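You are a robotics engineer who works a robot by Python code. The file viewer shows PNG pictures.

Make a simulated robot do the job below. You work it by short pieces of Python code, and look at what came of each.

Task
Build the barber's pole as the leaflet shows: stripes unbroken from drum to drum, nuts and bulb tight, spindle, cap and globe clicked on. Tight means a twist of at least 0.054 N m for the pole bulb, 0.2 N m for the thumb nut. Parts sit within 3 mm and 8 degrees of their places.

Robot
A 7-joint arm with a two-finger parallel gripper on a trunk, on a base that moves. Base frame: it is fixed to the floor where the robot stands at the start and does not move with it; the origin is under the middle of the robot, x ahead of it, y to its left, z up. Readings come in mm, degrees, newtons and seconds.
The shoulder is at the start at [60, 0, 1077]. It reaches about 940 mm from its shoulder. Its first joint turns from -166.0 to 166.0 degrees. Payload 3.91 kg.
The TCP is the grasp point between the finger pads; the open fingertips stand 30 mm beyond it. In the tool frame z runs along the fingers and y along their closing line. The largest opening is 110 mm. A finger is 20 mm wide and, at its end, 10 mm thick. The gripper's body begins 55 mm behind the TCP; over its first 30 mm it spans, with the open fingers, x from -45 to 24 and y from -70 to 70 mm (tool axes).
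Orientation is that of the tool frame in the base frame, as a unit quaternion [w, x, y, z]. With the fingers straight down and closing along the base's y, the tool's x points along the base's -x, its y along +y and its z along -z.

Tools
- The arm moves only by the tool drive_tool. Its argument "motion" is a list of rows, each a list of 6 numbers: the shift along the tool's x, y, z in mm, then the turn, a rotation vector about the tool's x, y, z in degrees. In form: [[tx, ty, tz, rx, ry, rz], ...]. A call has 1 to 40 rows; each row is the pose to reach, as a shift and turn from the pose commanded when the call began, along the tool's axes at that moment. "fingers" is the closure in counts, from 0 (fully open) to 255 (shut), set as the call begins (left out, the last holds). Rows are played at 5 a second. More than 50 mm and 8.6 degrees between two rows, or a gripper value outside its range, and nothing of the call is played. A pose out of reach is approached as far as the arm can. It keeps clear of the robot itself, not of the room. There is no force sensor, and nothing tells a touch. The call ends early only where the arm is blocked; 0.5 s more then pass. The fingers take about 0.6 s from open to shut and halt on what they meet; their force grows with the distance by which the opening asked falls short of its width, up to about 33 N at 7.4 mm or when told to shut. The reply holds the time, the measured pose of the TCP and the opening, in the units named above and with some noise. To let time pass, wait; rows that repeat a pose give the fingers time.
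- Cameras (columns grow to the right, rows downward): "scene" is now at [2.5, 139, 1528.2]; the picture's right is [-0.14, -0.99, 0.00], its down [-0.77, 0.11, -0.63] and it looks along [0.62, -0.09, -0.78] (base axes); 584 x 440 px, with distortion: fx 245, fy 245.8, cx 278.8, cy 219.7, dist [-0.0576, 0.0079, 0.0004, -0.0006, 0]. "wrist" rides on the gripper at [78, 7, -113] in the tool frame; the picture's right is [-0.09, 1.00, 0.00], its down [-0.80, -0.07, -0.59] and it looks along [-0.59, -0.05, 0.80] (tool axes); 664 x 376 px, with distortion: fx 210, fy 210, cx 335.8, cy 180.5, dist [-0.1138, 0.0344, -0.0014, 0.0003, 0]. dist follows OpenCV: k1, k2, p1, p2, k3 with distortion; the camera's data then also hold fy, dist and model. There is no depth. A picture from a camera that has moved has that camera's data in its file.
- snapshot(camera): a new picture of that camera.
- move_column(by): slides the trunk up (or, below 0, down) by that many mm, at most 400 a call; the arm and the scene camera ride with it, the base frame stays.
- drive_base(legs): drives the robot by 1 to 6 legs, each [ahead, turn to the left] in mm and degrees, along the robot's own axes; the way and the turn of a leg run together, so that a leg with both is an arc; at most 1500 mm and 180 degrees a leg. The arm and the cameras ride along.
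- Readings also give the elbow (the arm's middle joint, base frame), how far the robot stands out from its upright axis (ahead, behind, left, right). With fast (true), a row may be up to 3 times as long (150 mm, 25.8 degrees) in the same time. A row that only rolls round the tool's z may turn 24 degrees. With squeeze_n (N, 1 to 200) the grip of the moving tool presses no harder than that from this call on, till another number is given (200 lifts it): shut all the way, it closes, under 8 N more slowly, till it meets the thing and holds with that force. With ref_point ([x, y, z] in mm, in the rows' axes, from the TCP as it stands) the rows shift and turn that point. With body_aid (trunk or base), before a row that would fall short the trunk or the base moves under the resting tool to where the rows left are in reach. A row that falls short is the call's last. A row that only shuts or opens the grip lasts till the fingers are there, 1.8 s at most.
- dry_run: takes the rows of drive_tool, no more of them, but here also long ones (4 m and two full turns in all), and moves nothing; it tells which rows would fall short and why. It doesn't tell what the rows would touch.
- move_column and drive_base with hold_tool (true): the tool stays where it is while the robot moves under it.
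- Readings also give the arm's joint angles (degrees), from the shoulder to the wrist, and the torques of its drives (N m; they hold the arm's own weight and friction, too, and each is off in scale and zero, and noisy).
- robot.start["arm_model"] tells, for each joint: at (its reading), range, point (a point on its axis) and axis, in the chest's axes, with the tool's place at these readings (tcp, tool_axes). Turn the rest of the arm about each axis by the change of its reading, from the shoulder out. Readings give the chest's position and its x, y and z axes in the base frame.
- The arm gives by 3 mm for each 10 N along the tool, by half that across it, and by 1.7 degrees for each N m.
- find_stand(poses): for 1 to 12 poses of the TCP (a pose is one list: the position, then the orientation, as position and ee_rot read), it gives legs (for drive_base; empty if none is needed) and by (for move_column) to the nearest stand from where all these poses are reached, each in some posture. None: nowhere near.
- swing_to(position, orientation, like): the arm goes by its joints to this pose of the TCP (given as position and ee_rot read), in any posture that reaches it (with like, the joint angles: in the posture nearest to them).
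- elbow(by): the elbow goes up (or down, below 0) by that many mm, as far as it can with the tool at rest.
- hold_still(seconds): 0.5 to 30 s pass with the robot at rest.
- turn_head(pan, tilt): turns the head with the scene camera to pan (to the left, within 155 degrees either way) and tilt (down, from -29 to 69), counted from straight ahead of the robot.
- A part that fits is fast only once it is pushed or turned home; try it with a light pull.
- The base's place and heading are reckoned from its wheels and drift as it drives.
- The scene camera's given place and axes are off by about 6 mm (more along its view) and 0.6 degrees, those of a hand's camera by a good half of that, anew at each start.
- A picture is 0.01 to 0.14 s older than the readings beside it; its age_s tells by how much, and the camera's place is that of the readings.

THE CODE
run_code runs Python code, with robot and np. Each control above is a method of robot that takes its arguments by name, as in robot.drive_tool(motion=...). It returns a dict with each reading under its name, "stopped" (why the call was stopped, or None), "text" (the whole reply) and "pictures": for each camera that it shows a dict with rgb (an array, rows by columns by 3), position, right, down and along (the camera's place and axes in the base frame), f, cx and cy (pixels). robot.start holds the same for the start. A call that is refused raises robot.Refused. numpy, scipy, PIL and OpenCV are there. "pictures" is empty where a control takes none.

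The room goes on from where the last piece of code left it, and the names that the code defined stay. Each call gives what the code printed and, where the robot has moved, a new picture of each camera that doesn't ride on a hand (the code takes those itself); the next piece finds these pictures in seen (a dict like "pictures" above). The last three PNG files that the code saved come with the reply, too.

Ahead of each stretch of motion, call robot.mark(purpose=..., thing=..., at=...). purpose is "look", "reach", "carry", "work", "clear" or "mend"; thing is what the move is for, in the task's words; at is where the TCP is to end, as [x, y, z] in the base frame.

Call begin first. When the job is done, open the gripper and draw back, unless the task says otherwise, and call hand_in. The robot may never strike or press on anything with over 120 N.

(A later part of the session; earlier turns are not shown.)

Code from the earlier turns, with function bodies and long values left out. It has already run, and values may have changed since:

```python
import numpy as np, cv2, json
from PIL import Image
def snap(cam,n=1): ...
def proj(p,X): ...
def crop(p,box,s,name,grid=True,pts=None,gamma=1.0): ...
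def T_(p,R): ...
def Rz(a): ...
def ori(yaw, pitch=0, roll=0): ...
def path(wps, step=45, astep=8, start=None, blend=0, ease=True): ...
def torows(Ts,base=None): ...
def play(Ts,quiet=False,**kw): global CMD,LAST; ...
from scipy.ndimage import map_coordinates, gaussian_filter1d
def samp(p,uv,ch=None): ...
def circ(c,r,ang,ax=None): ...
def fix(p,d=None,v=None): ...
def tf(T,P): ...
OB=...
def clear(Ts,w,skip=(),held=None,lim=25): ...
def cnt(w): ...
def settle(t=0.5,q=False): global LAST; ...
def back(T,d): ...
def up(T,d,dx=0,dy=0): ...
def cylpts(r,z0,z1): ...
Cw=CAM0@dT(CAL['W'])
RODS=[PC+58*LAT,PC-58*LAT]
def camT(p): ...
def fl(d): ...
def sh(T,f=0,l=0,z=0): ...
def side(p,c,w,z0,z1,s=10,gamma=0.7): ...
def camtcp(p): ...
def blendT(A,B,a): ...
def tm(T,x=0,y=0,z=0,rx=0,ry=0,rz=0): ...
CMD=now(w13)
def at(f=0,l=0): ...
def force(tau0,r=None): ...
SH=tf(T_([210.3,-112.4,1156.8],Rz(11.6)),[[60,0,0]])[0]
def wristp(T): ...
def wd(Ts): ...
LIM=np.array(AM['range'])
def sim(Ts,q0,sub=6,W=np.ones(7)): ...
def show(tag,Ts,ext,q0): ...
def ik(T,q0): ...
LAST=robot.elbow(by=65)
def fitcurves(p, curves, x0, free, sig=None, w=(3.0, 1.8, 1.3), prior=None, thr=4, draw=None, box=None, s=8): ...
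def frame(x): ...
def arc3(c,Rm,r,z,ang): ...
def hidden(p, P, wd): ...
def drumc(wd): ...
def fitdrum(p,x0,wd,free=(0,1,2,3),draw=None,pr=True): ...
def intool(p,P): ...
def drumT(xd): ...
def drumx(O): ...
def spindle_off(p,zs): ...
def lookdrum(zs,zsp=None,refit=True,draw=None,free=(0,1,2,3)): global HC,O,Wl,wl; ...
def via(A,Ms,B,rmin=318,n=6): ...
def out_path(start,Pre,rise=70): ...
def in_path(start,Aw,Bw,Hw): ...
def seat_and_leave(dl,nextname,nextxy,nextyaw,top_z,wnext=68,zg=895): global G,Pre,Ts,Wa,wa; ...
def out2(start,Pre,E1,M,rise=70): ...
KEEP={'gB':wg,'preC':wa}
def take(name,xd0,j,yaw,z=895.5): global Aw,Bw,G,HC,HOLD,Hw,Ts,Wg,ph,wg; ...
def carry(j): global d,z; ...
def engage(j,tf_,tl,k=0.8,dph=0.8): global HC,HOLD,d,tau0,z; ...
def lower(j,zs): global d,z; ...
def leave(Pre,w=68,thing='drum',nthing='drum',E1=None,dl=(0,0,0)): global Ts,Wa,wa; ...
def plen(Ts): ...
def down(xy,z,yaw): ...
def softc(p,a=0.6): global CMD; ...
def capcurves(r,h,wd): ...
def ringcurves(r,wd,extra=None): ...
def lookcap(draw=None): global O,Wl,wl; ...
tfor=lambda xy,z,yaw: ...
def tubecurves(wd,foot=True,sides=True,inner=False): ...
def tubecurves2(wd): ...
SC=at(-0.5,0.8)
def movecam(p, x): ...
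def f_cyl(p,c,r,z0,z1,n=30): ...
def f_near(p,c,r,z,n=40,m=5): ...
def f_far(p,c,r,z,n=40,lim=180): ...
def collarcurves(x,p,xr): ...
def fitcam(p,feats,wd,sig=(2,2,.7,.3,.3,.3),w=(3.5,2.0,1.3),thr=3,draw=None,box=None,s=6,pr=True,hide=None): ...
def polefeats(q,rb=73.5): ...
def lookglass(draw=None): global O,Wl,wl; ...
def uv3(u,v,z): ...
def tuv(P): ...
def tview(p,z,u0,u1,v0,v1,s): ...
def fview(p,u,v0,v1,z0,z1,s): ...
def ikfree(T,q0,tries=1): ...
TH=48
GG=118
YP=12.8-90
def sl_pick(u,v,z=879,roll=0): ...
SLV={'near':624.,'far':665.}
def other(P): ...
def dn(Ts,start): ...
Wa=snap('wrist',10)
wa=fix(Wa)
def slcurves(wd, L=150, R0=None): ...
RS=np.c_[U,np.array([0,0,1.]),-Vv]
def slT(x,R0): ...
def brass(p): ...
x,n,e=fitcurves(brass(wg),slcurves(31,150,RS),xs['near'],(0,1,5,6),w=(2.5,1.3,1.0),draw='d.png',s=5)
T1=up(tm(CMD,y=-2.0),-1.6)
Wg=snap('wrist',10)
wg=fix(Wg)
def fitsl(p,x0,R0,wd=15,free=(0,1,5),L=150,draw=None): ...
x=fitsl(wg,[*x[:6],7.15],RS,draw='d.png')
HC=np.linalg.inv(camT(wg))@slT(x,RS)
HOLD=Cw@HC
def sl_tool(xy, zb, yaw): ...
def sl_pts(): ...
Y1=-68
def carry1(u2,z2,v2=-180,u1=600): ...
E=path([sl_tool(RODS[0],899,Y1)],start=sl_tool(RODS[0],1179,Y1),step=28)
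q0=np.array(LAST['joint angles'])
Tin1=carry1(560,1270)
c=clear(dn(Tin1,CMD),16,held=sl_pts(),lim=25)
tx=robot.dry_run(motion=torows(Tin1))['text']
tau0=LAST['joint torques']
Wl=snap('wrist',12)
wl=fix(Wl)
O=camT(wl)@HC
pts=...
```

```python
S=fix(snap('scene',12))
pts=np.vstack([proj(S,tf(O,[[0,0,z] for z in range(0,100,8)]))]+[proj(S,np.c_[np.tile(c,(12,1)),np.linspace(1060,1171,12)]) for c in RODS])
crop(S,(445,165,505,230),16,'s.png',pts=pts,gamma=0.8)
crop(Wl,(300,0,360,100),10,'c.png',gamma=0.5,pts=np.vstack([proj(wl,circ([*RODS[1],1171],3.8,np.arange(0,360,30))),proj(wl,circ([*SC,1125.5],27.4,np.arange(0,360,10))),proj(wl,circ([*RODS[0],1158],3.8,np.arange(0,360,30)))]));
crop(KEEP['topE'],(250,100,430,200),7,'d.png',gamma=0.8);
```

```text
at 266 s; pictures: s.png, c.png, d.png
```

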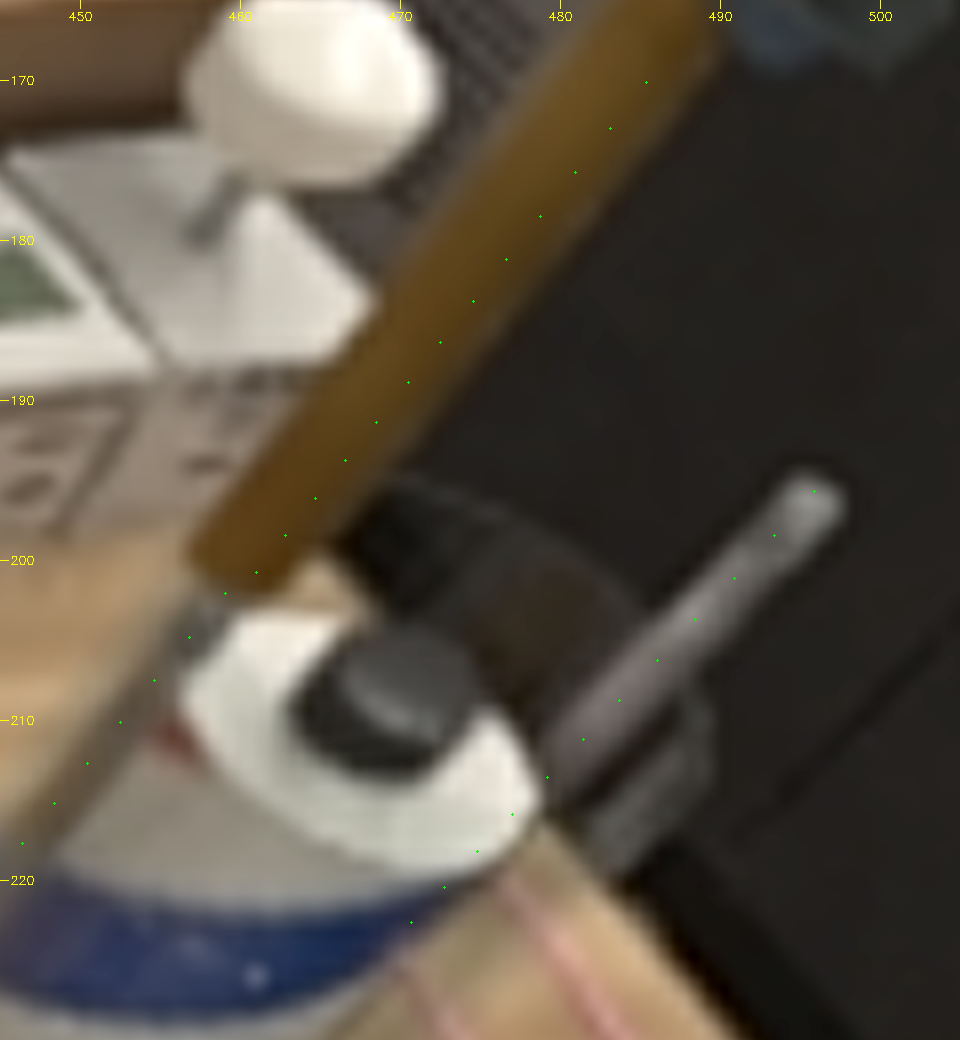

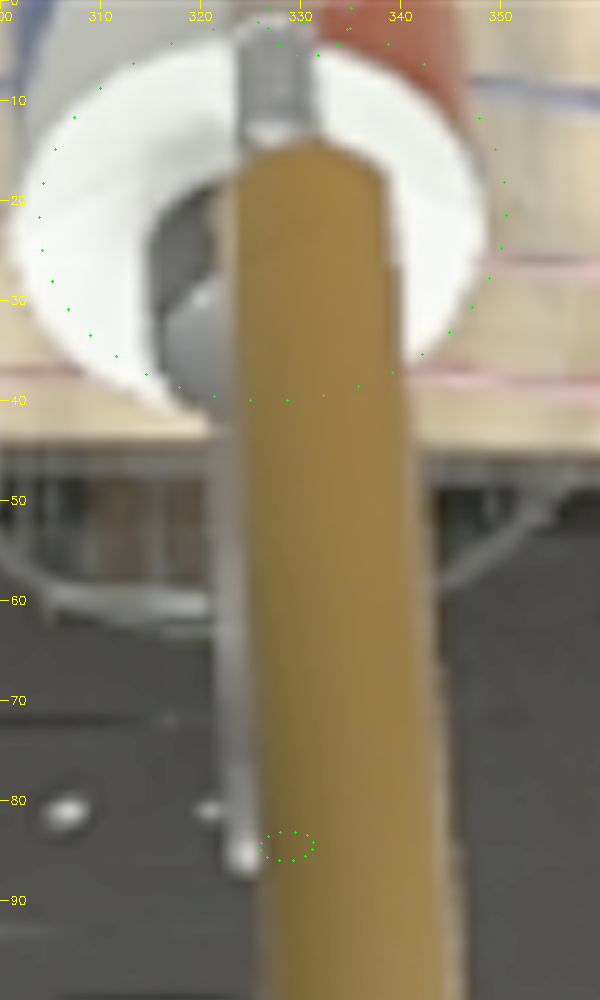

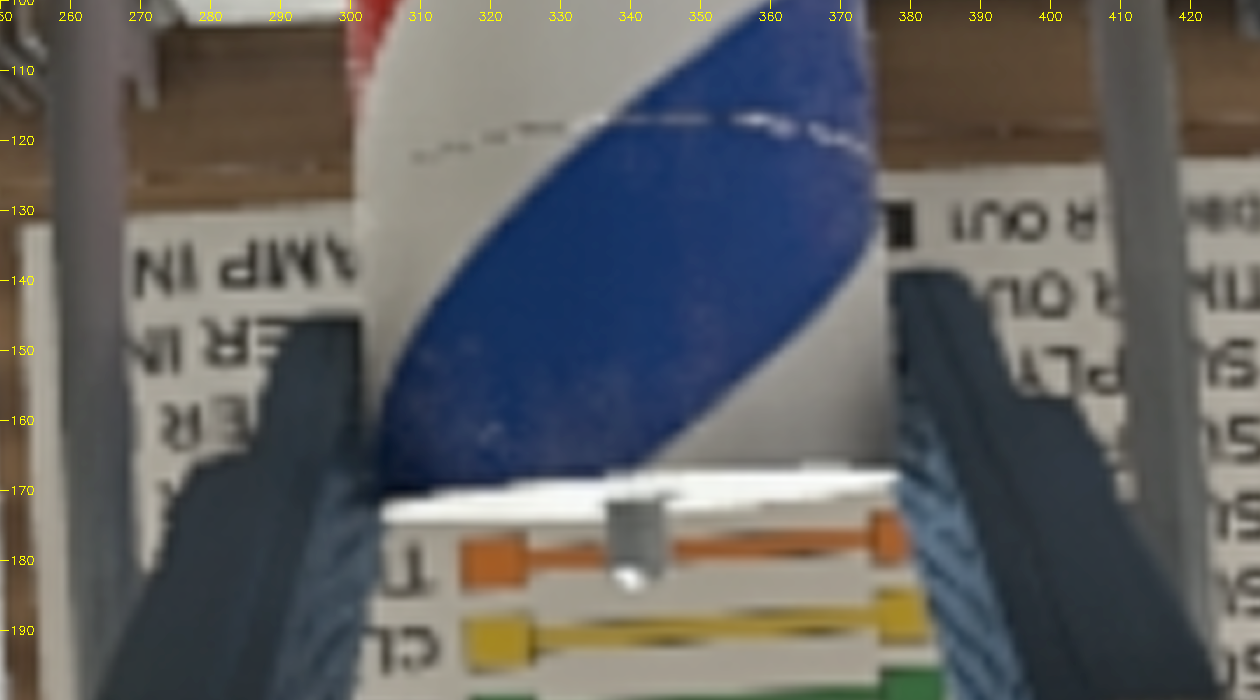

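```python
def edgebear(p,c,zs,r,w=4.0,f=None):
    # mean bearing of an upright bar from its averaged cross profile
    d=np.array(c[:2])-p['position'][:2]; D=np.linalg.norm(d); d/=D; n=np.array([-d[1],d[0]]); ll=np.arange(-r-w-3,r+w+3,0.1)
    col=np.mean([samp(p,proj(p,np.c_[np.array(c[:2])+np.outer(ll,n),np.full(len(ll),z)])) for z in zs],0)
    g=np.linalg.norm(gaussian_filter1d(col,5,axis=0,order=1,mode='nearest'),axis=1)
    a=ll[np.argmax(g*(np.abs(ll+r)<w))]; b=ll[np.argmax(g*(np.abs(ll-r)<w))]
    return (a+b)/2,(b-a),n
for nm,p,zs,r,w in (('S sleeve',S,np.arange(1184,1205,1.),7.5,5),('S sleeve b',brass(S),np.arange(1184,1225,1.),7.5,5),('S rod',S,np.arange(1150,1166,1.),4,3),('S rod low',S,np.arange(1100,1150,1.),4,3),('W rod',wl,np.arange(1163,1170,0.5),3.8,5.5),('W sleeve',brass(wl),np.arange(1179,1190,1.),7.5,3)):
    print(nm,edgebear(p,RODS[0],zs,r,w))
Image.fromarray(np.hstack([side(S,RODS[0],20,1130,1230,s=8,gamma=0.8),side(wl,RODS[0],20,1130,1230,s=8,gamma=0.8)])).save('c.png')
```

```text
S sleeve (np.float64(0.5499999999999439), np.float64(16.099999999999945), array([0.7 , 0.72]))
S sleeve b (np.float64(-0.9500000000000517), np.float64(17.69999999999994), array([0.7 , 0.72]))
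S rod (np.float64(-0.5000000000000338), np.float64(7.799999999999972), array([0.7 , 0.72]))
S rod low (np.float64(-0.6500000000000332), np.float64(8.29999999999997), array([0.7 , 0.72]))
W rod (np.float64(-3.4000000000000323), np.float64(7.399999999999974), array([0.93, 0.36]))
W sleeve (np.float64(-0.4500000000000455), np.float64(14.899999999999949), array([0.93, 0.36]))
at 266 s; pictures: c.png
```

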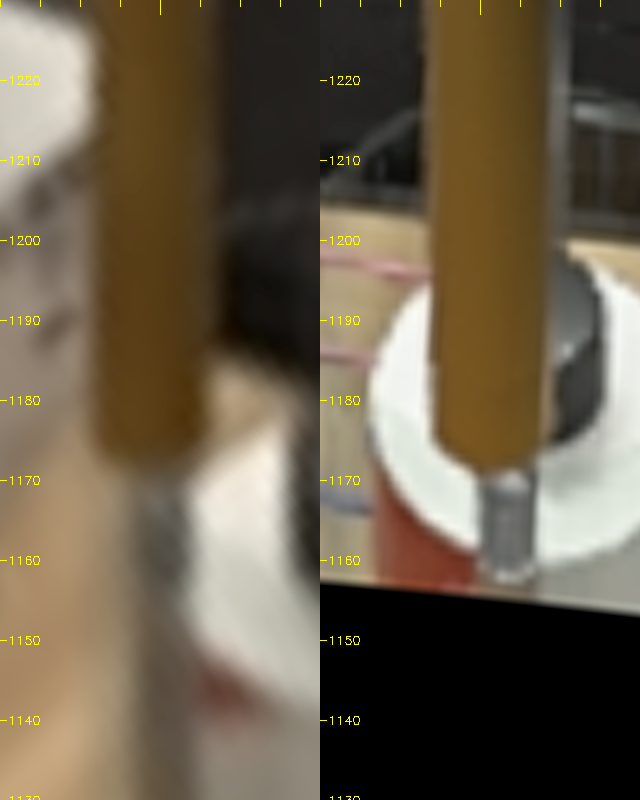

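```python
def looksl(rod,draw='c.png'):
    global Wl,wl,O
    Wl=snap('wrist',12); wl=fix(Wl); O=camT(wl)@HC
    print('foot by grip',fl(O[:2,3]-rod),'z %.2f'%O[2,3],'tilt',np.degrees(fl(O[:2,2])),'force',force(tau0))
    pts=np.vstack([proj(wl,tf(O,circ([0,0,z],7.5,np.arange(0,360,15)))) for z in (0,)]+[proj(wl,tf(O,[[s*7.5,0,z] for s in(-1,1) for z in range(5,100,5)]))])
    crop(Wl,(305,0,360,60),15,draw,pts=pts,gamma=0.8)
nW=np.array([0.93,0.36]); rh=np.array([0.36,-0.93]); dxy=-2.95*nW-1.0*rh
T1=up(CMD,-1.5,*dxy); T2=up(T1,-8.5)
r=play([T1]+[blendT(T1,T2,a) for a in (0.2,0.45,0.75,1)],quiet=True); settle()
looksl(RODS[0])
```

```text
t 267.6 pos [ 612.7 -389.  1306.6] err [ 1.43  0.22 -0.47] aerr [-0.24  0.1   0.04] grip 15.5 stopped None
  q [-42.1, -25.5, -61.9, 120.2, -74.1, 64.0, 88.5] tau [-0.19, 4.03, 5.14, -8.53, -0.9, -0.07, 0.08] chest [210.4, -113.4, 1157.1] elbow [207.4, -240.8, 1508.1]
foot by grip [-4.11 -0.06] z 1167.41 tilt [0.14 0.05] force [-0.27  0.17  0.14]
at 268 s; pictures: scene, c.png
```

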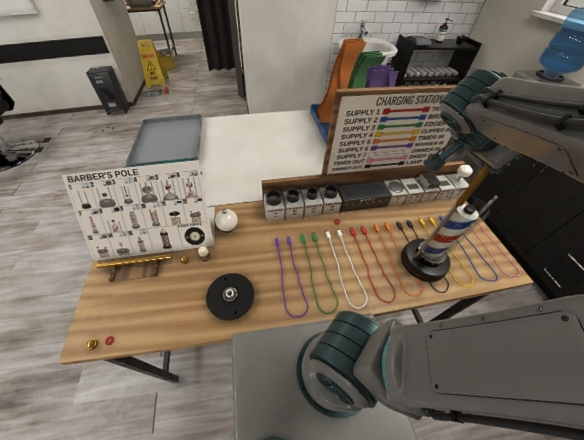

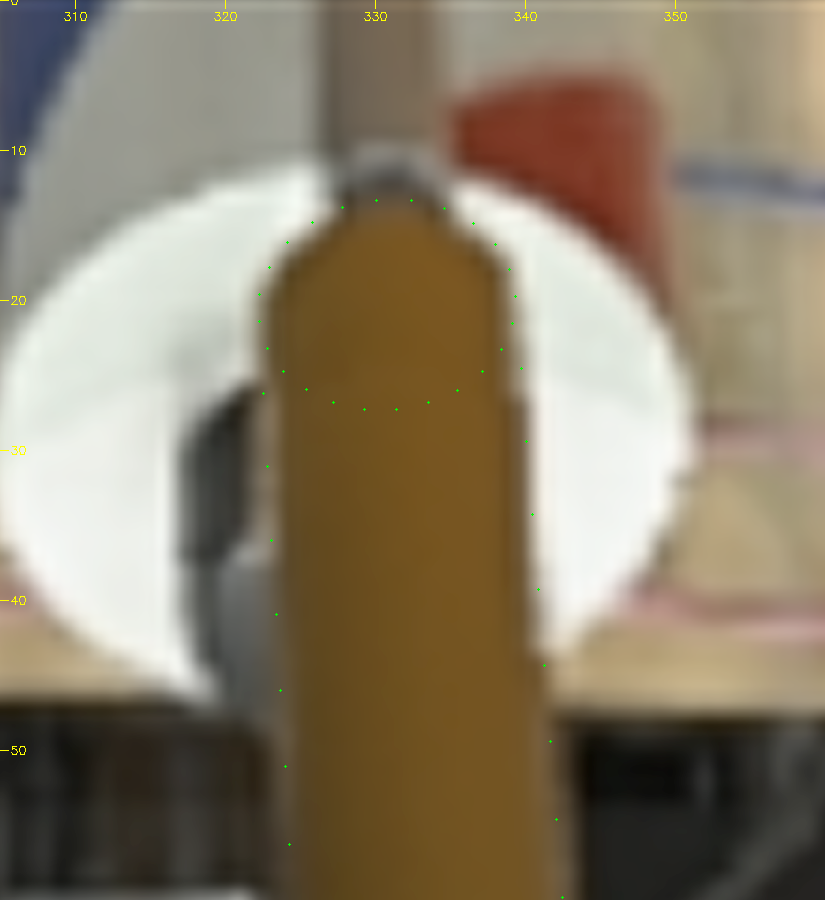

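```python
T2=up(CMD,-38)
r=play(path([T2],step=8),quiet=True); settle()
looksl(RODS[0])
```

```text
t 270.2 pos [ 611.1 -388.2 1268.5] err [-0.17  1.02 -0.57] aerr [-0.35 -0.14 -0.05] grip 15.5 stopped None
  q [-43.2, -23.6, -65.9, 125.1, -77.7, 59.1, 94.7] tau [-0.49, 4.11, 4.52, -7.6, -0.41, 0.28, 0.03] chest [210.3, -113.6, 1156.8] elbow [215.0, -232.6, 1511.8]
foot by grip [-2.7  -0.61] z 1129.84 tilt [-0.03  0.38] force [-1.78  1.89 -1.38]
at 270 s; pictures: scene, c.png
```

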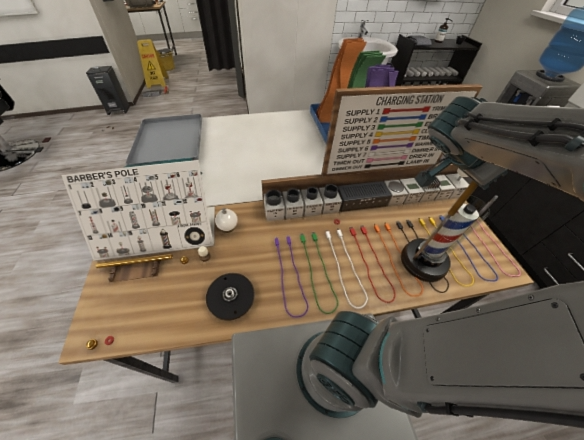

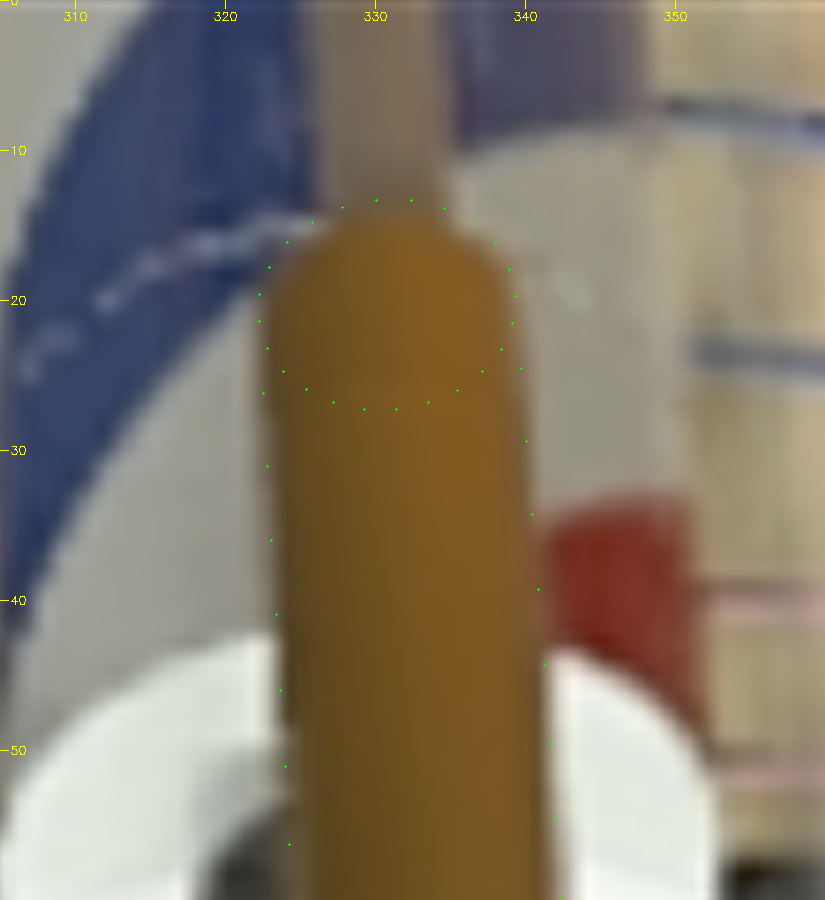

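```python
T2=sh(CMD,0.8,-0.7,-80)
r=play(path([T2],step=18),quiet=True); settle()
looksl(RODS[0]); Image.fromarray(Wl['rgb']).resize((1328,752)).save('w.png')
```

```text
t 272.3 pos [ 612.  -389.1 1188.9] err [-0.23  0.58 -0.17] aerr [-0.06  0.1  -0.03] grip 15.1 stopped None
  q [-56.4, -17.1, -86.0, 132.7, -87.1, 48.1, 109.5] tau [-0.1, 4.92, 3.59, -8.11, -0.86, 0.36, 0.13] chest [210.9, -113.0, 1156.4] elbow [264.7, -218.3, 1522.2]
foot by grip [-3.14 -0.74] z 1050.49 tilt [0.06 0.01] force [-2.08 -0.19 -0.09]
at 272 s; pictures: scene, c.png, w.png
```

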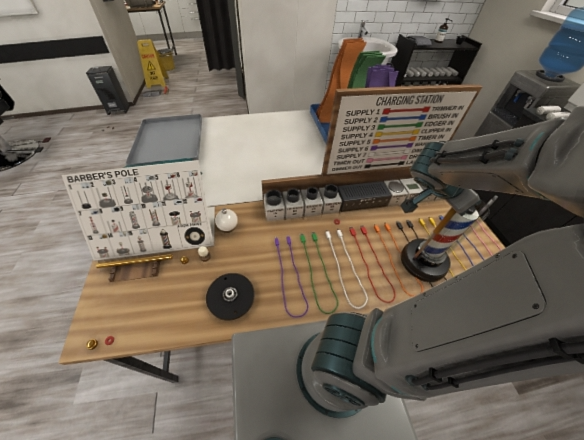

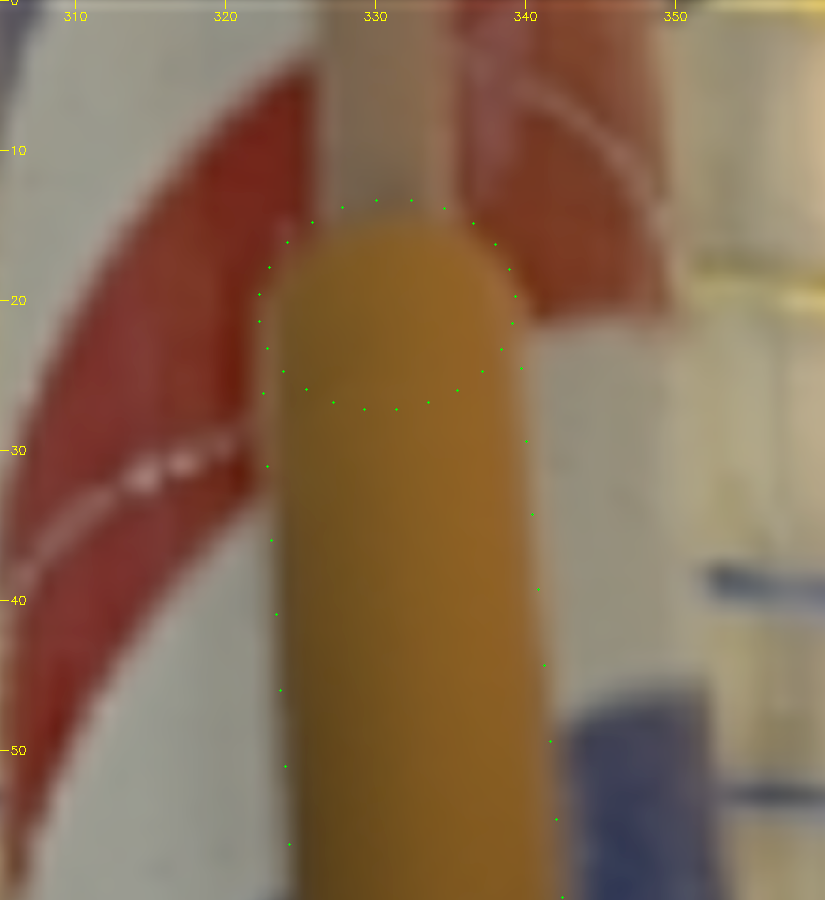

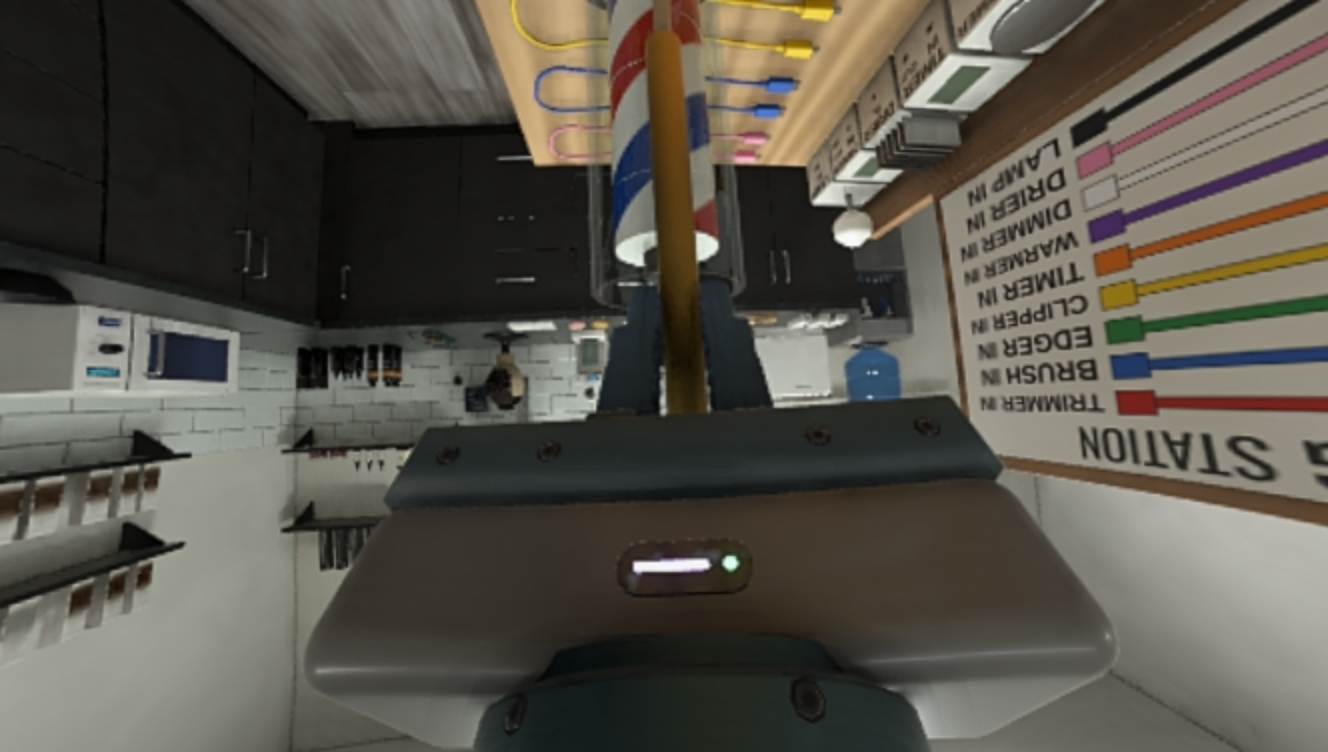

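```python
T2=sh(CMD,0.3,0.3,900.5-O[2,3]); Ts=path([T2],step=18)
s=show('down',Ts,[T2],LAST['joint angles']); tx=robot.dry_run(motion=torows(Ts))['text']; print(tx); assert 'every row' in tx
r=play(Ts,quiet=True); settle()
looksl(RODS[0]); Image.fromarray(Wl['rgb']).resize((1328,752)).save('w.png')
```

```text
down L 141 end [ -87.  -40. -117.  140. -118.   65.  137.] ext [ -87.  -40. -117.  140. -118.   65.  137.  342. -350. 1437.] j2 -40..-17 j4max 140 err 0.0
every row is in reach
t 275.0 pos [ 612.6 -390.  1039.5] err [ 0.17 -0.69  0.42] aerr [0.06 0.08 0.06] grip 15.0 stopped None
  q [-87.2, -39.8, -116.9, 140.0, -117.9, 65.1, 136.8] tau [-1.25, 13.69, 6.39, -3.48, -0.62, 0.41, 0.05] chest [210.9, -113.4, 1156.0] elbow [343.9, -351.0, 1440.3]
foot by grip [-2.69 -0.39] z 900.80 tilt [-0.15 -0.12] force [-11.94  20.22  24.07]
at 275 s; pictures: scene, c.png, w.png
```

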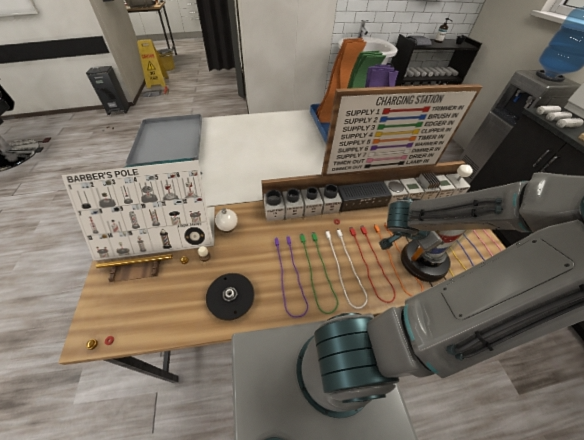

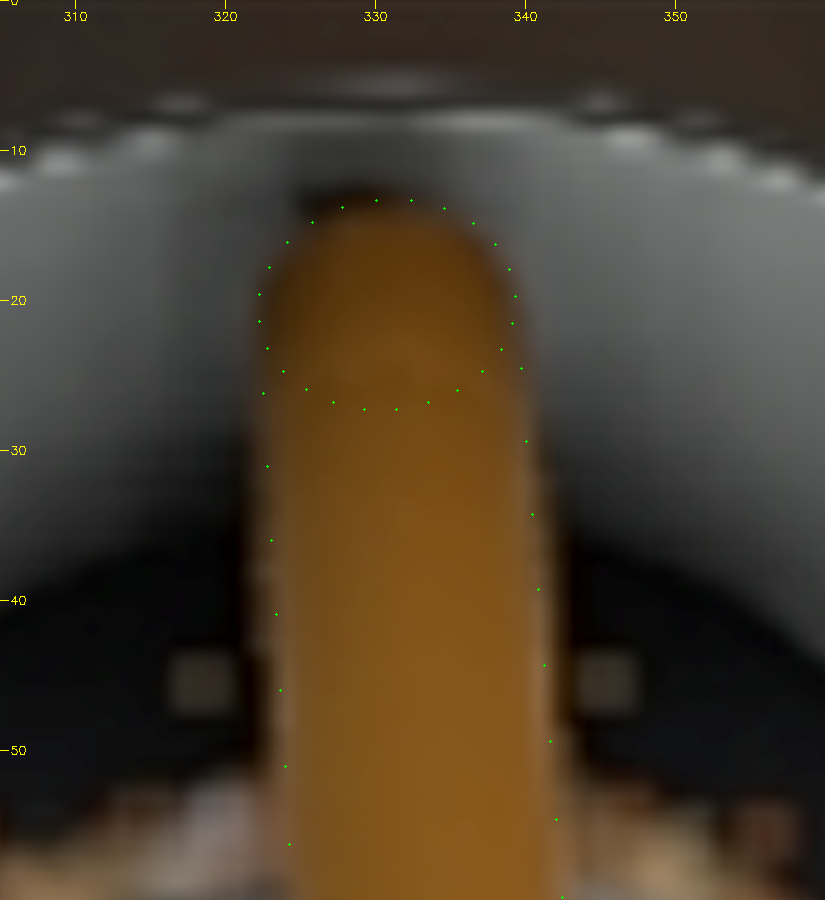

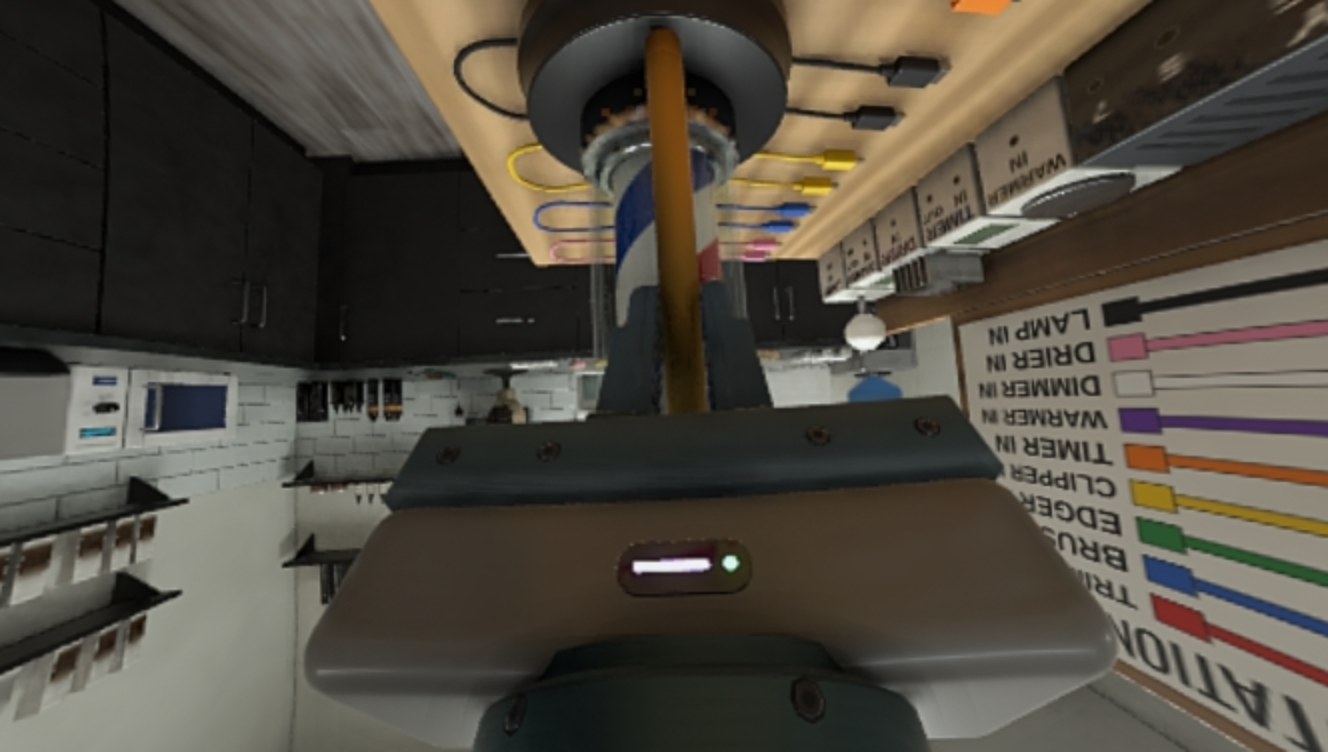

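```python
OB['sl1']=(*RODS[0],8,899,1151.5); SLV['far']=664.3
q0=np.array(LAST['joint angles']); S0=up(CMD,-1.2)
Z0=28.5
G2=sl_pick(664.3,513.5-GG,roll=-14); Pre2=up(back(G2,35),10)
def tool2(xy,zb,yaw):
    R=ori(yaw,TH); return T_(np.r_[xy[:2],zb+GG]-Z0*R[:,2],R)
def out_s2(u1,z1,u2,z2,p1=35,p2=-15,y1=Y1):
    return path([back(S0,40),T_(uv3(u1,-300,z1),ori(y1,p1)),T_(uv3(u2,50,z2),ori(YP,p2)),up(back(Pre2,50),30),Pre2],blend=40,start=S0)
res=[]
for u1,z1,p1 in [(540,1120,45),(540,1200,40),(580,1100,35),(620,1100,35),(560,1150,25)]:
    for u2,z2 in [(520,1120),(560,1060),(640,1080)]:
        T_s=out_s2(u1,z1,u2,z2,p1); s=sim(T_s+path([G2],start=Pre2),q0,sub=4); d=[np.linalg.norm(wristp(T)-SH) for T in T_s]
        print((u1,z1,p1,u2,z2),'L %.0f'%plen(T_s),'wd %.0f'%min(d),np.round(s[-1,:10]).astype(int),'j2',s[:,1].min().round(),'err %.1f'%s[:,-1].max(),'step',np.abs(np.diff(s[:,:7],axis=0)).max().round())
```

```text
(540, 1120, 45, 520, 1120) L 950 wd 284 [-163  -74 -110  105  -85   23  169  640 -101 1247] j2 -74.0 err 182.7 step 18.0
(540, 1120, 45, 560, 1060) L 925 wd 284 [-164  -78 -108  104  -90   26  172  645  -96 1222] j2 -78.0 err 169.4 step 17.0
(540, 1120, 45, 640, 1080) L 928 wd 284 [-162  -77 -108  106  -89   26  171  644 -108 1229] j2 -77.0 err 180.9 step 10.0
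(540, 1200, 40, 520, 1120) L 993 wd 298 [-163  -81 -107  103  -90   28  169  648  -99 1206] j2 -81.0 err 170.2 step 30.0
(540, 1200, 40, 560, 1060) L 977 wd 298 [-163  -84 -105  103  -95   30  172  650 -100 1189] j2 -84.0 err 163.0 step 23.0
(540, 1200, 40, 640, 1080) L 977 wd 298 [-164  -79 -108  103  -90   27  171  646  -94 1218] j2 -79.0 err 166.9 step 19.0
(580, 1100, 35, 520, 1120) L 959 wd 302 [-162  -82 -104  105  -92   31  171  648 -108 1203] j2 -82.0 err 175.3 step 20.0
(580, 1100, 35, 560, 1060) L 926 wd 302 [-164  -77 -109  105  -88   25  171  643  -96 1233] j2 -77.0 err 172.7 step 15.0
(580, 1100, 35, 640, 1080) L 923 wd 302 [-162  -76 -108  106  -88   25  171  643 -106 1236] j2 -76.0 err 181.6 step 10.0
(620, 1100, 35, 520, 1120) L 980 wd 307 [-163  -81 -105  105  -92   30  172  647 -102 1210] j2 -81.0 err 170.9 step 19.0
(620, 1100, 35, 560, 1060) L 943 wd 307 [-162  -81 -104  104  -92   31  172  648 -103 1206] j2 -81.0 err 171.7 step 19.0
(620, 1100, 35, 640, 1080) L 934 wd 307 [-164  -76 -109  104  -88   25  171  643  -94 1234] j2 -76.0 err 171.6 step 13.0
(560, 1150, 25, 520, 1120) L 967 wd 304 [-164  -72 -111  106  -84   21  171  636  -94 1263] j2 -72.0 err 180.2 step 22.0
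(560, 1150, 25, 560, 1060) L 942 wd 304 [-163  -79 -108  104  -89   26  170  646  -98 1219] j2 -79.0 err 171.6 step 20.0
(560, 1150, 25, 640, 1080) L 941 wd 304 [-163  -74 -110  106  -87   24  172  640  -98 1246] j2 -74.0 err 177.6 step 16.0
at 275 s; pictures: none, as the robot has not moved
```

```python
def out_s2(zr,u1,v1,z1,p1,u2=600,z2=1060):
    return path([up(back(S0,35),15),T_(np.r_[back(S0,50)[:2,3],zr],ori(Y1,45)),T_(uv3(u1,v1,z1),ori(Y1,p1)),T_(uv3(u2,200,z2),ori(YP,-15)),up(back(Pre2,40),20),Pre2],blend=45,start=S0)
for zr in (1180,1230,1280):
    for u1,v1,z1,p1 in [(520,-250,1260,35),(560,-180,1270,35),(520,-200,1220,25),(480,-250,1250,25),(600,-200,1250,45)]:
        T_s=out_s2(zr,u1,v1,z1,p1); s=sim(T_s+path([G2],start=Pre2),q0,sub=4); d=[np.linalg.norm(wristp(T)-SH) for T in T_s]
        print((zr,u1,v1,z1,p1),'L %.0f'%plen(T_s),'wd %.0f'%min(d),np.round(s[-1,:10]).astype(int),'j2',s[:,1].min().round(),'err %.1f'%s[:,-1].max(),'step',np.abs(np.diff(s[:,:7],axis=0)).max().round())
```

```text
(1180, 520, -250, 1260, 35) L 1061 wd 314 [ -47   57    0   92  115   22   21  445  191 1330] j2 -36.0 err 87.9 step 36.0
(1180, 560, -180, 1270, 35) L 1071 wd 314 [  -4   92   76   92   63  -36   15  624   38 1135] j2 -36.0 err 468.6 step 80.0
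(1180, 520, -200, 1220, 25) L 1039 wd 313 [ -41   58    9   92  117   17   14  471  175 1328] j2 -37.0 err 1.7 step 38.0
(1180, 480, -250, 1250, 25) L 1062 wd 314 [ -35   59   18   92  125   11    0  499  156 1321] j2 -36.0 err 60.4 step 60.0
(1180, 600, -200, 1250, 45) L 1062 wd 314 [ -75   67  -42   92  121   48   45  313  259 1279] j2 -36.0 err 478.2 step 83.0
(1230, 520, -250, 1260, 35) L 1097 wd 314 [ -14   72   51   92   62  -15   40  590   85 1249] j2 -36.0 err 30.5 step 40.0
(1230, 560, -180, 1270, 35) L 1108 wd 314 [ -15   71   50   92   60  -14   42  586   88 1254] j2 -36.0 err 18.3 step 37.0
(1230, 520, -200, 1220, 25) L 1082 wd 314 [ -38   58   13   92  119   14    9  483  167 1325] j2 -37.0 err 23.2 step 46.0
(1230, 480, -250, 1250, 25) L 1099 wd 314 [ -12   75   55   92   64  -18   35  598   77 1236] j2 -36.0 err 312.6 step 60.0
(1230, 600, -200, 1250, 45) L 1102 wd 314 [ -15   71   48   92   59  -13   45  583   91 1259] j2 -36.0 err 11.9 step 35.0
(1280, 520, -250, 1260, 35) L 1142 wd 314 [ -16   70   48   92   58  -12   46  582   93 1261] j2 -36.0 err 9.4 step 33.0
(1280, 560, -180, 1270, 35) L 1152 wd 314 [ -17   69   46   92   55  -11   50  577   97 1267] j2 -36.0 err 6.4 step 30.0
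(1280, 520, -200, 1220, 25) L 1134 wd 314 [ -25   63   33   92    3   -6  112  543  125 1299] j2 -37.0 err 204.7 step 69.0
(1280, 480, -250, 1250, 25) L 1146 wd 314 [ -14   73   52   92   62  -16   39  591   84 1247] j2 -36.0 err 36.4 step 41.0
(1280, 600, -200, 1250, 45) L 1149 wd 314 [ -17   69   45   92   53  -10   53  574   99 1270] j2 -36.0 err 4.9 step 28.0
at 275 s; pictures: none, as the robot has not moved
```

```python
def margins(s):
    m=np.minimum(s[:,:7]-LIM[:,0],LIM[:,1]-s[:,:7]).min(0); return m
def in_s2(G,u1,z1,y1,u2,v2,z2,y2,yi,tool=None):
    tool=tool or tool2
    return path([up(G,60,-15,0),T_(uv3(u1,150,z1),ori(y1,-5)),T_(uv3(u2,v2,z2),ori(y2,35)),tool(at(-5,-15),1200,yi-15),tool(RODS[1],1186,yi)],blend=40,start=G)
def ext_s2(yi,yf=75,tool=None):
    tool=tool or tool2
    return path([tool(RODS[1],1140,yi),tool(RODS[1],1060,yf),tool(RODS[1],899,yf)],start=tool(RODS[1],1186,yi),step=25,astep=6)
starts={'A':ik(G2,[-47,57,0,92,115,22,21]),'B':ik(G2,[-35,59,18,92,125,11,0]),'C':ik(G2,[-17,69,46,92,55,-11,50]),'D':ik(G2,[-25,63,33,92,3,-6,112])}
import itertools,time
t0=time.time()
for k,qs in starts.items():
    for u1,z1,y1,u2,v2,z2,y2 in [(620,1040,-60,660,-250,1200,-30),(680,1060,-77,740,-250,1200,-50),(600,1040,-40,700,-200,1180,0),(560,1080,-77,560,-250,1280,-40)]:
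        T_s=in_s2(G2,u1,z1,y1,u2,v2,z2,y2,50); s=sim(T_s+ext_s2(50),qs,sub=3)
        print(k,(u1,z1,y1,u2,v2,z2,y2),'L %.0f'%plen(T_s),np.round(s[-1,:10]).astype(int),'j2',s[:,1].min().round(),'err %.1f'%s[:,-1].max(),'step',np.abs(np.diff(s[:,:7],axis=0)).max().round())
print(time.time()-t0)
```

```text
A (620, 1040, -60, 660, -250, 1200, -30) L 1174 [ -81  -84  -99   57  -34   99 -104  326 -476 1191] j2 -84.0 err 1.3 step 29.0
A (680, 1060, -77, 740, -250, 1200, -50) L 1214 [ -81  -84  -99   57  -34   99 -104  326 -476 1191] j2 -84.0 err 1.4 step 31.0
A (600, 1040, -40, 700, -200, 1180, 0) L 1198 [ -81  -84  -99   57  -34   99 -104  326 -476 1192] j2 -84.0 err 1.0 step 26.0
A (560, 1080, -77, 560, -250, 1280, -40) L 1175 [ -81  -84  -99   57  -34   99 -104  326 -476 1192] j2 -84.0 err 1.5 step 28.0
B (620, 1040, -60, 660, -250, 1200, -30) L 1174 [  81   89  135  140  120  -74 -169  354 -471 1194] j2 17.0 err 543.3 step 18.0
B (680, 1060, -77, 740, -250, 1200, -50) L 1214 [-105  -74  -18  102  140 -103 -171  385 -436 1298] j2 -74.0 err 608.6 step 127.0
B (600, 1040, -40, 700, -200, 1180, 0) L 1198 [  89   86  145  141  132  -76 -170  395 -457 1211] j2 32.0 err 554.8 step 20.0
B (560, 1080, -77, 560, -250, 1280, -40) L 1175 [  83   77  142  134  131  -75 -168  404 -440 1268] j2 13.0 err 584.8 step 18.0
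C (620, 1040, -60, 660, -250, 1200, -30) L 1174 [ -81  -84  -99   57  -34   99 -104  326 -476 1191] j2 -84.0 err 1.8 step 33.0
C (680, 1060, -77, 740, -250, 1200, -50) L 1214 [ -81  -84  -99   57  -34   99 -104  326 -476 1191] j2 -84.0 err 1.6 step 36.0
C (600, 1040, -40, 700, -200, 1180, 0) L 1198 [ -82  -83 -101   57  -32   98 -105  327 -476 1196] j2 -83.0 err 1.6 step 28.0
C (560, 1080, -77, 560, -250, 1280, -40) L 1175 [ -81  -84  -99   57  -34   99 -104  326 -476 1192] j2 -84.0 err 8.9 step 32.0
D (620, 1040, -60, 660, -250, 1200, -30) L 1174 [ -82  -82 -102   57  -31   98 -105  328 -475 1200] j2 -82.0 err 1.3 step 26.0
D (680, 1060, -77, 740, -250, 1200, -50) L 1214 [  67   62  -10   57   39  101 -145  463 -394 1305] j2 -6.0 err 2.3 step 35.0
D (600, 1040, -40, 700, -200, 1180, 0) L 1198 [  68   62   -9   57   38  101 -144  461 -395 1305] j2 -6.0 err 0.8 step 32.0
D (560, 1080, -77, 560, -250, 1280, -40) L 1175 [ -81  -84  -99   57  -34   99 -104  326 -476 1191] j2 -84.0 err 1.1 step 14.0
3.7149367332458496
at 275 s; pictures: none, as the robot has not moved
```

```python
def out_s2(zr,u1,v1,z1,p1,u2=610,z2=1060,b=22):
    return path([up(back(S0,b),12),T_(np.r_[back(S0,b+4)[:2,3],zr],ori(Y1,48)),T_(uv3(u1,v1,z1),ori(Y1,p1)),T_(uv3(u2,200,z2),ori(YP,-15)),up(back(Pre2,40),20),Pre2],blend=40,start=S0)
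for a in [(1240,600,-200,1250,45),(1270,600,-200,1260,40),(1270,570,-180,1270,35),(1290,600,-180,1270,35)]:
    T_s=out_s2(*a); s=sim(T_s+path([G2],start=Pre2),q0,sub=6); wd(T_s)
    print(a,'L %.0f'%plen(T_s),len(T_s),np.round(s[-1,:10]).astype(int),'j2',s[:,1].min().round(),'err %.1f'%s[:,-1].max(),s[:,-1].argmax(),'step',np.abs(np.diff(s[:,:7],axis=0)).max().round(),robot.dry_run(motion=torows(T_s))['text'])
print(np.round(s).astype(int))
```

```text
wrist distance 316..535
(1240, 600, -200, 1250, 45) L 1124 28 [ -16   70   47   92   57  -12   48  579   95 1264] j2 -36.0 err 2.0 25 step 32.0 every row is in reach
wrist distance 316..535
(1270, 600, -200, 1260, 40) L 1156 28 [ -16   70   48   92   58  -12   47  581   93 1262] j2 -36.0 err 2.8 25 step 34.0 every row is in reach
wrist distance 316..535
(1270, 570, -180, 1270, 35) L 1157 28 [ -16   70   47   92   56  -12   49  579   96 1265] j2 -36.0 err 2.5 25 step 32.0 every row is in reach
wrist distance 316..535
(1290, 600, -180, 1270, 35) L 1183 29 [ -16   70   48   92   58  -13   45  582   92 1260] j2 -36.0 err 2.4 26 step 35.0 every row is in reach
[[ -86  -36 -114  141 -115   64  136  333 -332 1454    0]
 [ -79  -28 -106  140 -106   58  130  307 -288 1488    0]
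 [ -69  -20  -97  138  -96   51  122  284 -238 1513    0]
 [ -52  -17  -80  135  -86   49  111  257 -209 1523    0]
 [ -45  -22  -68  131  -80   56  102  227 -226 1515    0]
 [ -42  -25  -60  126  -76   63   96  210 -236 1509    0]
 [ -43  -25  -55  125  -71   68   96  213 -232 1511    0]
 [ -45  -23  -51  126  -66   71   99  223 -222 1516    0]
 [ -47  -21  -48  126  -61   73  102  236 -209 1521    0]
 [ -50  -18  -45  125  -56   75  105  250 -193 1527    0]
 [ -53  -14  -43  123  -51   76  107  263 -172 1532    0]
 [ -55  -10  -41  120  -46   76  109  276 -148 1536    0]
 [ -57   -6  -40  118  -41   77  111  287 -120 1538    0]
 [ -59   -3  -39  116  -34   75  112  296  -97 1538    0]
 [ -60    0  -38  115  -27   72  113  301  -77 1537    0]
 [ -61    3  -37  115  -20   69  114  307  -57 1534    0]
 [ -61    7  -36  115  -13   65  114  312  -36 1531    0]
 [ -61   10  -34  114   -6   61  114  318  -16 1526    0]
 [ -61   13  -32  113    1   57  113  324    5 1520    0]
 [ -60   16  -30  113    8   53  112  331   25 1512    0]
 [ -59   20  -27  112   15   49  110  339   45 1503    0]
 [ -57   23  -23  110   23   45  108  349   64 1492    0]
 [ -55   27  -19  109   30   41  105  361   83 1479    0]
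 [ -51   30  -12  108   39   33   97  377   93 1468    0]
 [ -44   33   -3  108   50   24   85  404   97 1454    0]
 [ -33   38   14  107   64   13   66  452   91 1432    1]
 [  -9   56   49  105   65   -9   46  567   40 1350    2]
 [ -11   63   50  100   60  -12   46  581   62 1307    0]
 [ -12   65   50   98   60  -13   46  583   68 1295    0]
 [ -16   70   48   92   58  -13   45  582   92 1260    0]]
at 275 s; pictures: scene
```

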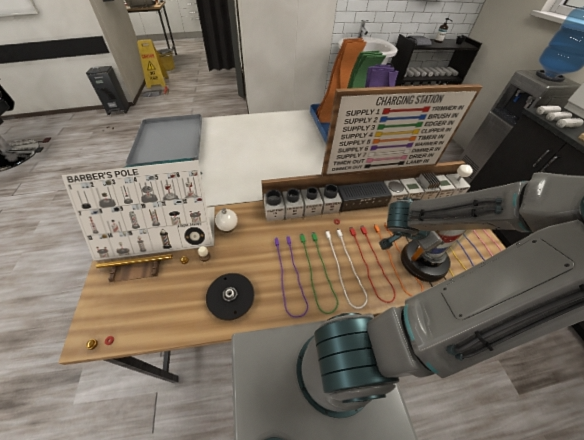

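```python
T_s=out_s2(1245,600,-200,1252,45,b=29); wd(T_s)
s=show('out',T_s,path([G2],start=Pre2),q0); c=clear(dn(T_s,S0),27,lim=22); tx=robot.dry_run(motion=torows(T_s))['text']; print(tx)
assert 'every row' in tx and all(v[0]>4 for v in c.values()) and s[-1,1]>0
robot.mark(purpose='clear',thing='sleeve',at=[float(v) for v in back(S0,29)[:3,3]])
play([S0,S0],quiet=True,fingers=cnt(28))
Wt=snap('wrist',8)
robot.mark(purpose='reach',thing='sleeve',at=[float(v) for v in G2[:3,3]])
r=play(T_s); settle(q=True); Wa=snap('wrist',10); wa=fix(Wa); KEEP['preS2']=wa
Image.fromarray(Wa['rgb']).resize((1328,752)).save('w.png'); print(camtcp(wa)[:3,3]-CMD[:3,3])
Image.fromarray(tview(wa,879,620,720,330,550,6)).save('c.png')
x,n,e=fitcurves(brass(wa),slcurves(28,170,RS),[*uv3(664.3,513.5,879),0,0,0,7.15],(0,1,5),w=(4,2.5,1.3,1.0),draw='d.png',s=5); print(tuv(x[:3]),x[2:],n,e)
```

```text
wrist distance 315..535
out L 1126 end [-13.  64.  48.  98.  57. -12.  50.] ext [ -16.   70.   47.   92.   56.  -12.   49.  579.   96. 1265.] j2 -37..70 j4max 141 err 2.0
clear 96 {('finger', 'rod1'): (7.8, 0), ('finger', 'tube'): (14.9, 0), ('finger', 'sl1'): (3.8, 0)}
every row is in reach
Traceback (most recent call last):
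  File "code179", line 4, in <module>
    assert 'every row' in tx and all(v[0]>4 for v in c.values()) and s[-1,1]>0
           ^^^^^^^^^^^^^^^^^^^^^^^^^^^^^^^^^^^^^^^^^^^^^^^^^^^^^^^^^^^^^^^^^^^
AssertionError
at 275 s; pictures: scene
```

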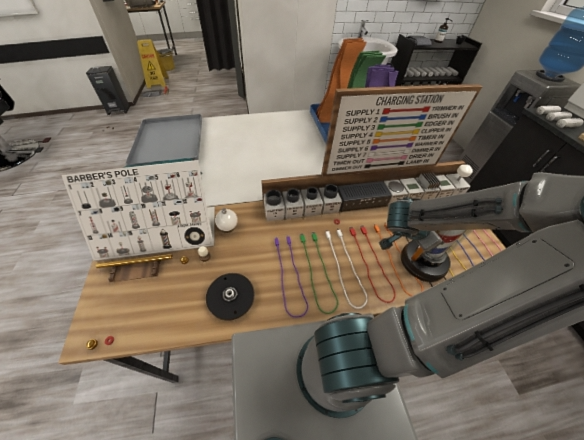

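```python
robot.mark(purpose='clear',thing='sleeve',at=[float(v) for v in back(S0,29)[:3,3]])
play([S0,S0],quiet=True,fingers=cnt(28))
Wt=snap('wrist',8)
robot.mark(purpose='reach',thing='sleeve',at=[float(v) for v in G2[:3,3]])
r=play(T_s); settle(q=True); Wa=snap('wrist',10); wa=fix(Wa); KEEP['preS2']=wa
Image.fromarray(Wa['rgb']).resize((1328,752)).save('w.png'); print(camtcp(wa)[:3,3]-CMD[:3,3])
Image.fromarray(tview(wa,879,620,720,330,550,6)).save('c.png')
x,n,e=fitcurves(brass(wa),slcurves(28,170,RS),[*uv3(664.3,513.5,879),0,0,0,7.15],(0,1,5),w=(4,2.5,1.3,1.0),draw='d.png',s=5); print(tuv(x[:3]),x[2:],n,e)
```

```text
t 281.9 pos [557.2 487.3 931.5] err [-1.18 -1.65 -3.29] aerr [-0.18 -0.01 -0.07] grip 28.3 stopped None
  q [-13.6, 63.7, 47.0, 98.5, 55.0, -11.3, 52.6] tau [0.01, -21.91, 8.6, -4.29, -0.28, 0.07, 0.17] chest [210.9, -112.8, 1155.9] elbow [575.8, 72.4, 1303.6]
[-2.05 -2.3  -3.05]
[664.41 512.59] [879.     0.     0.    -0.29   7.15] 159 0.21343839702911122
at 282 s; pictures: scene, w.png, c.png, d.png
```

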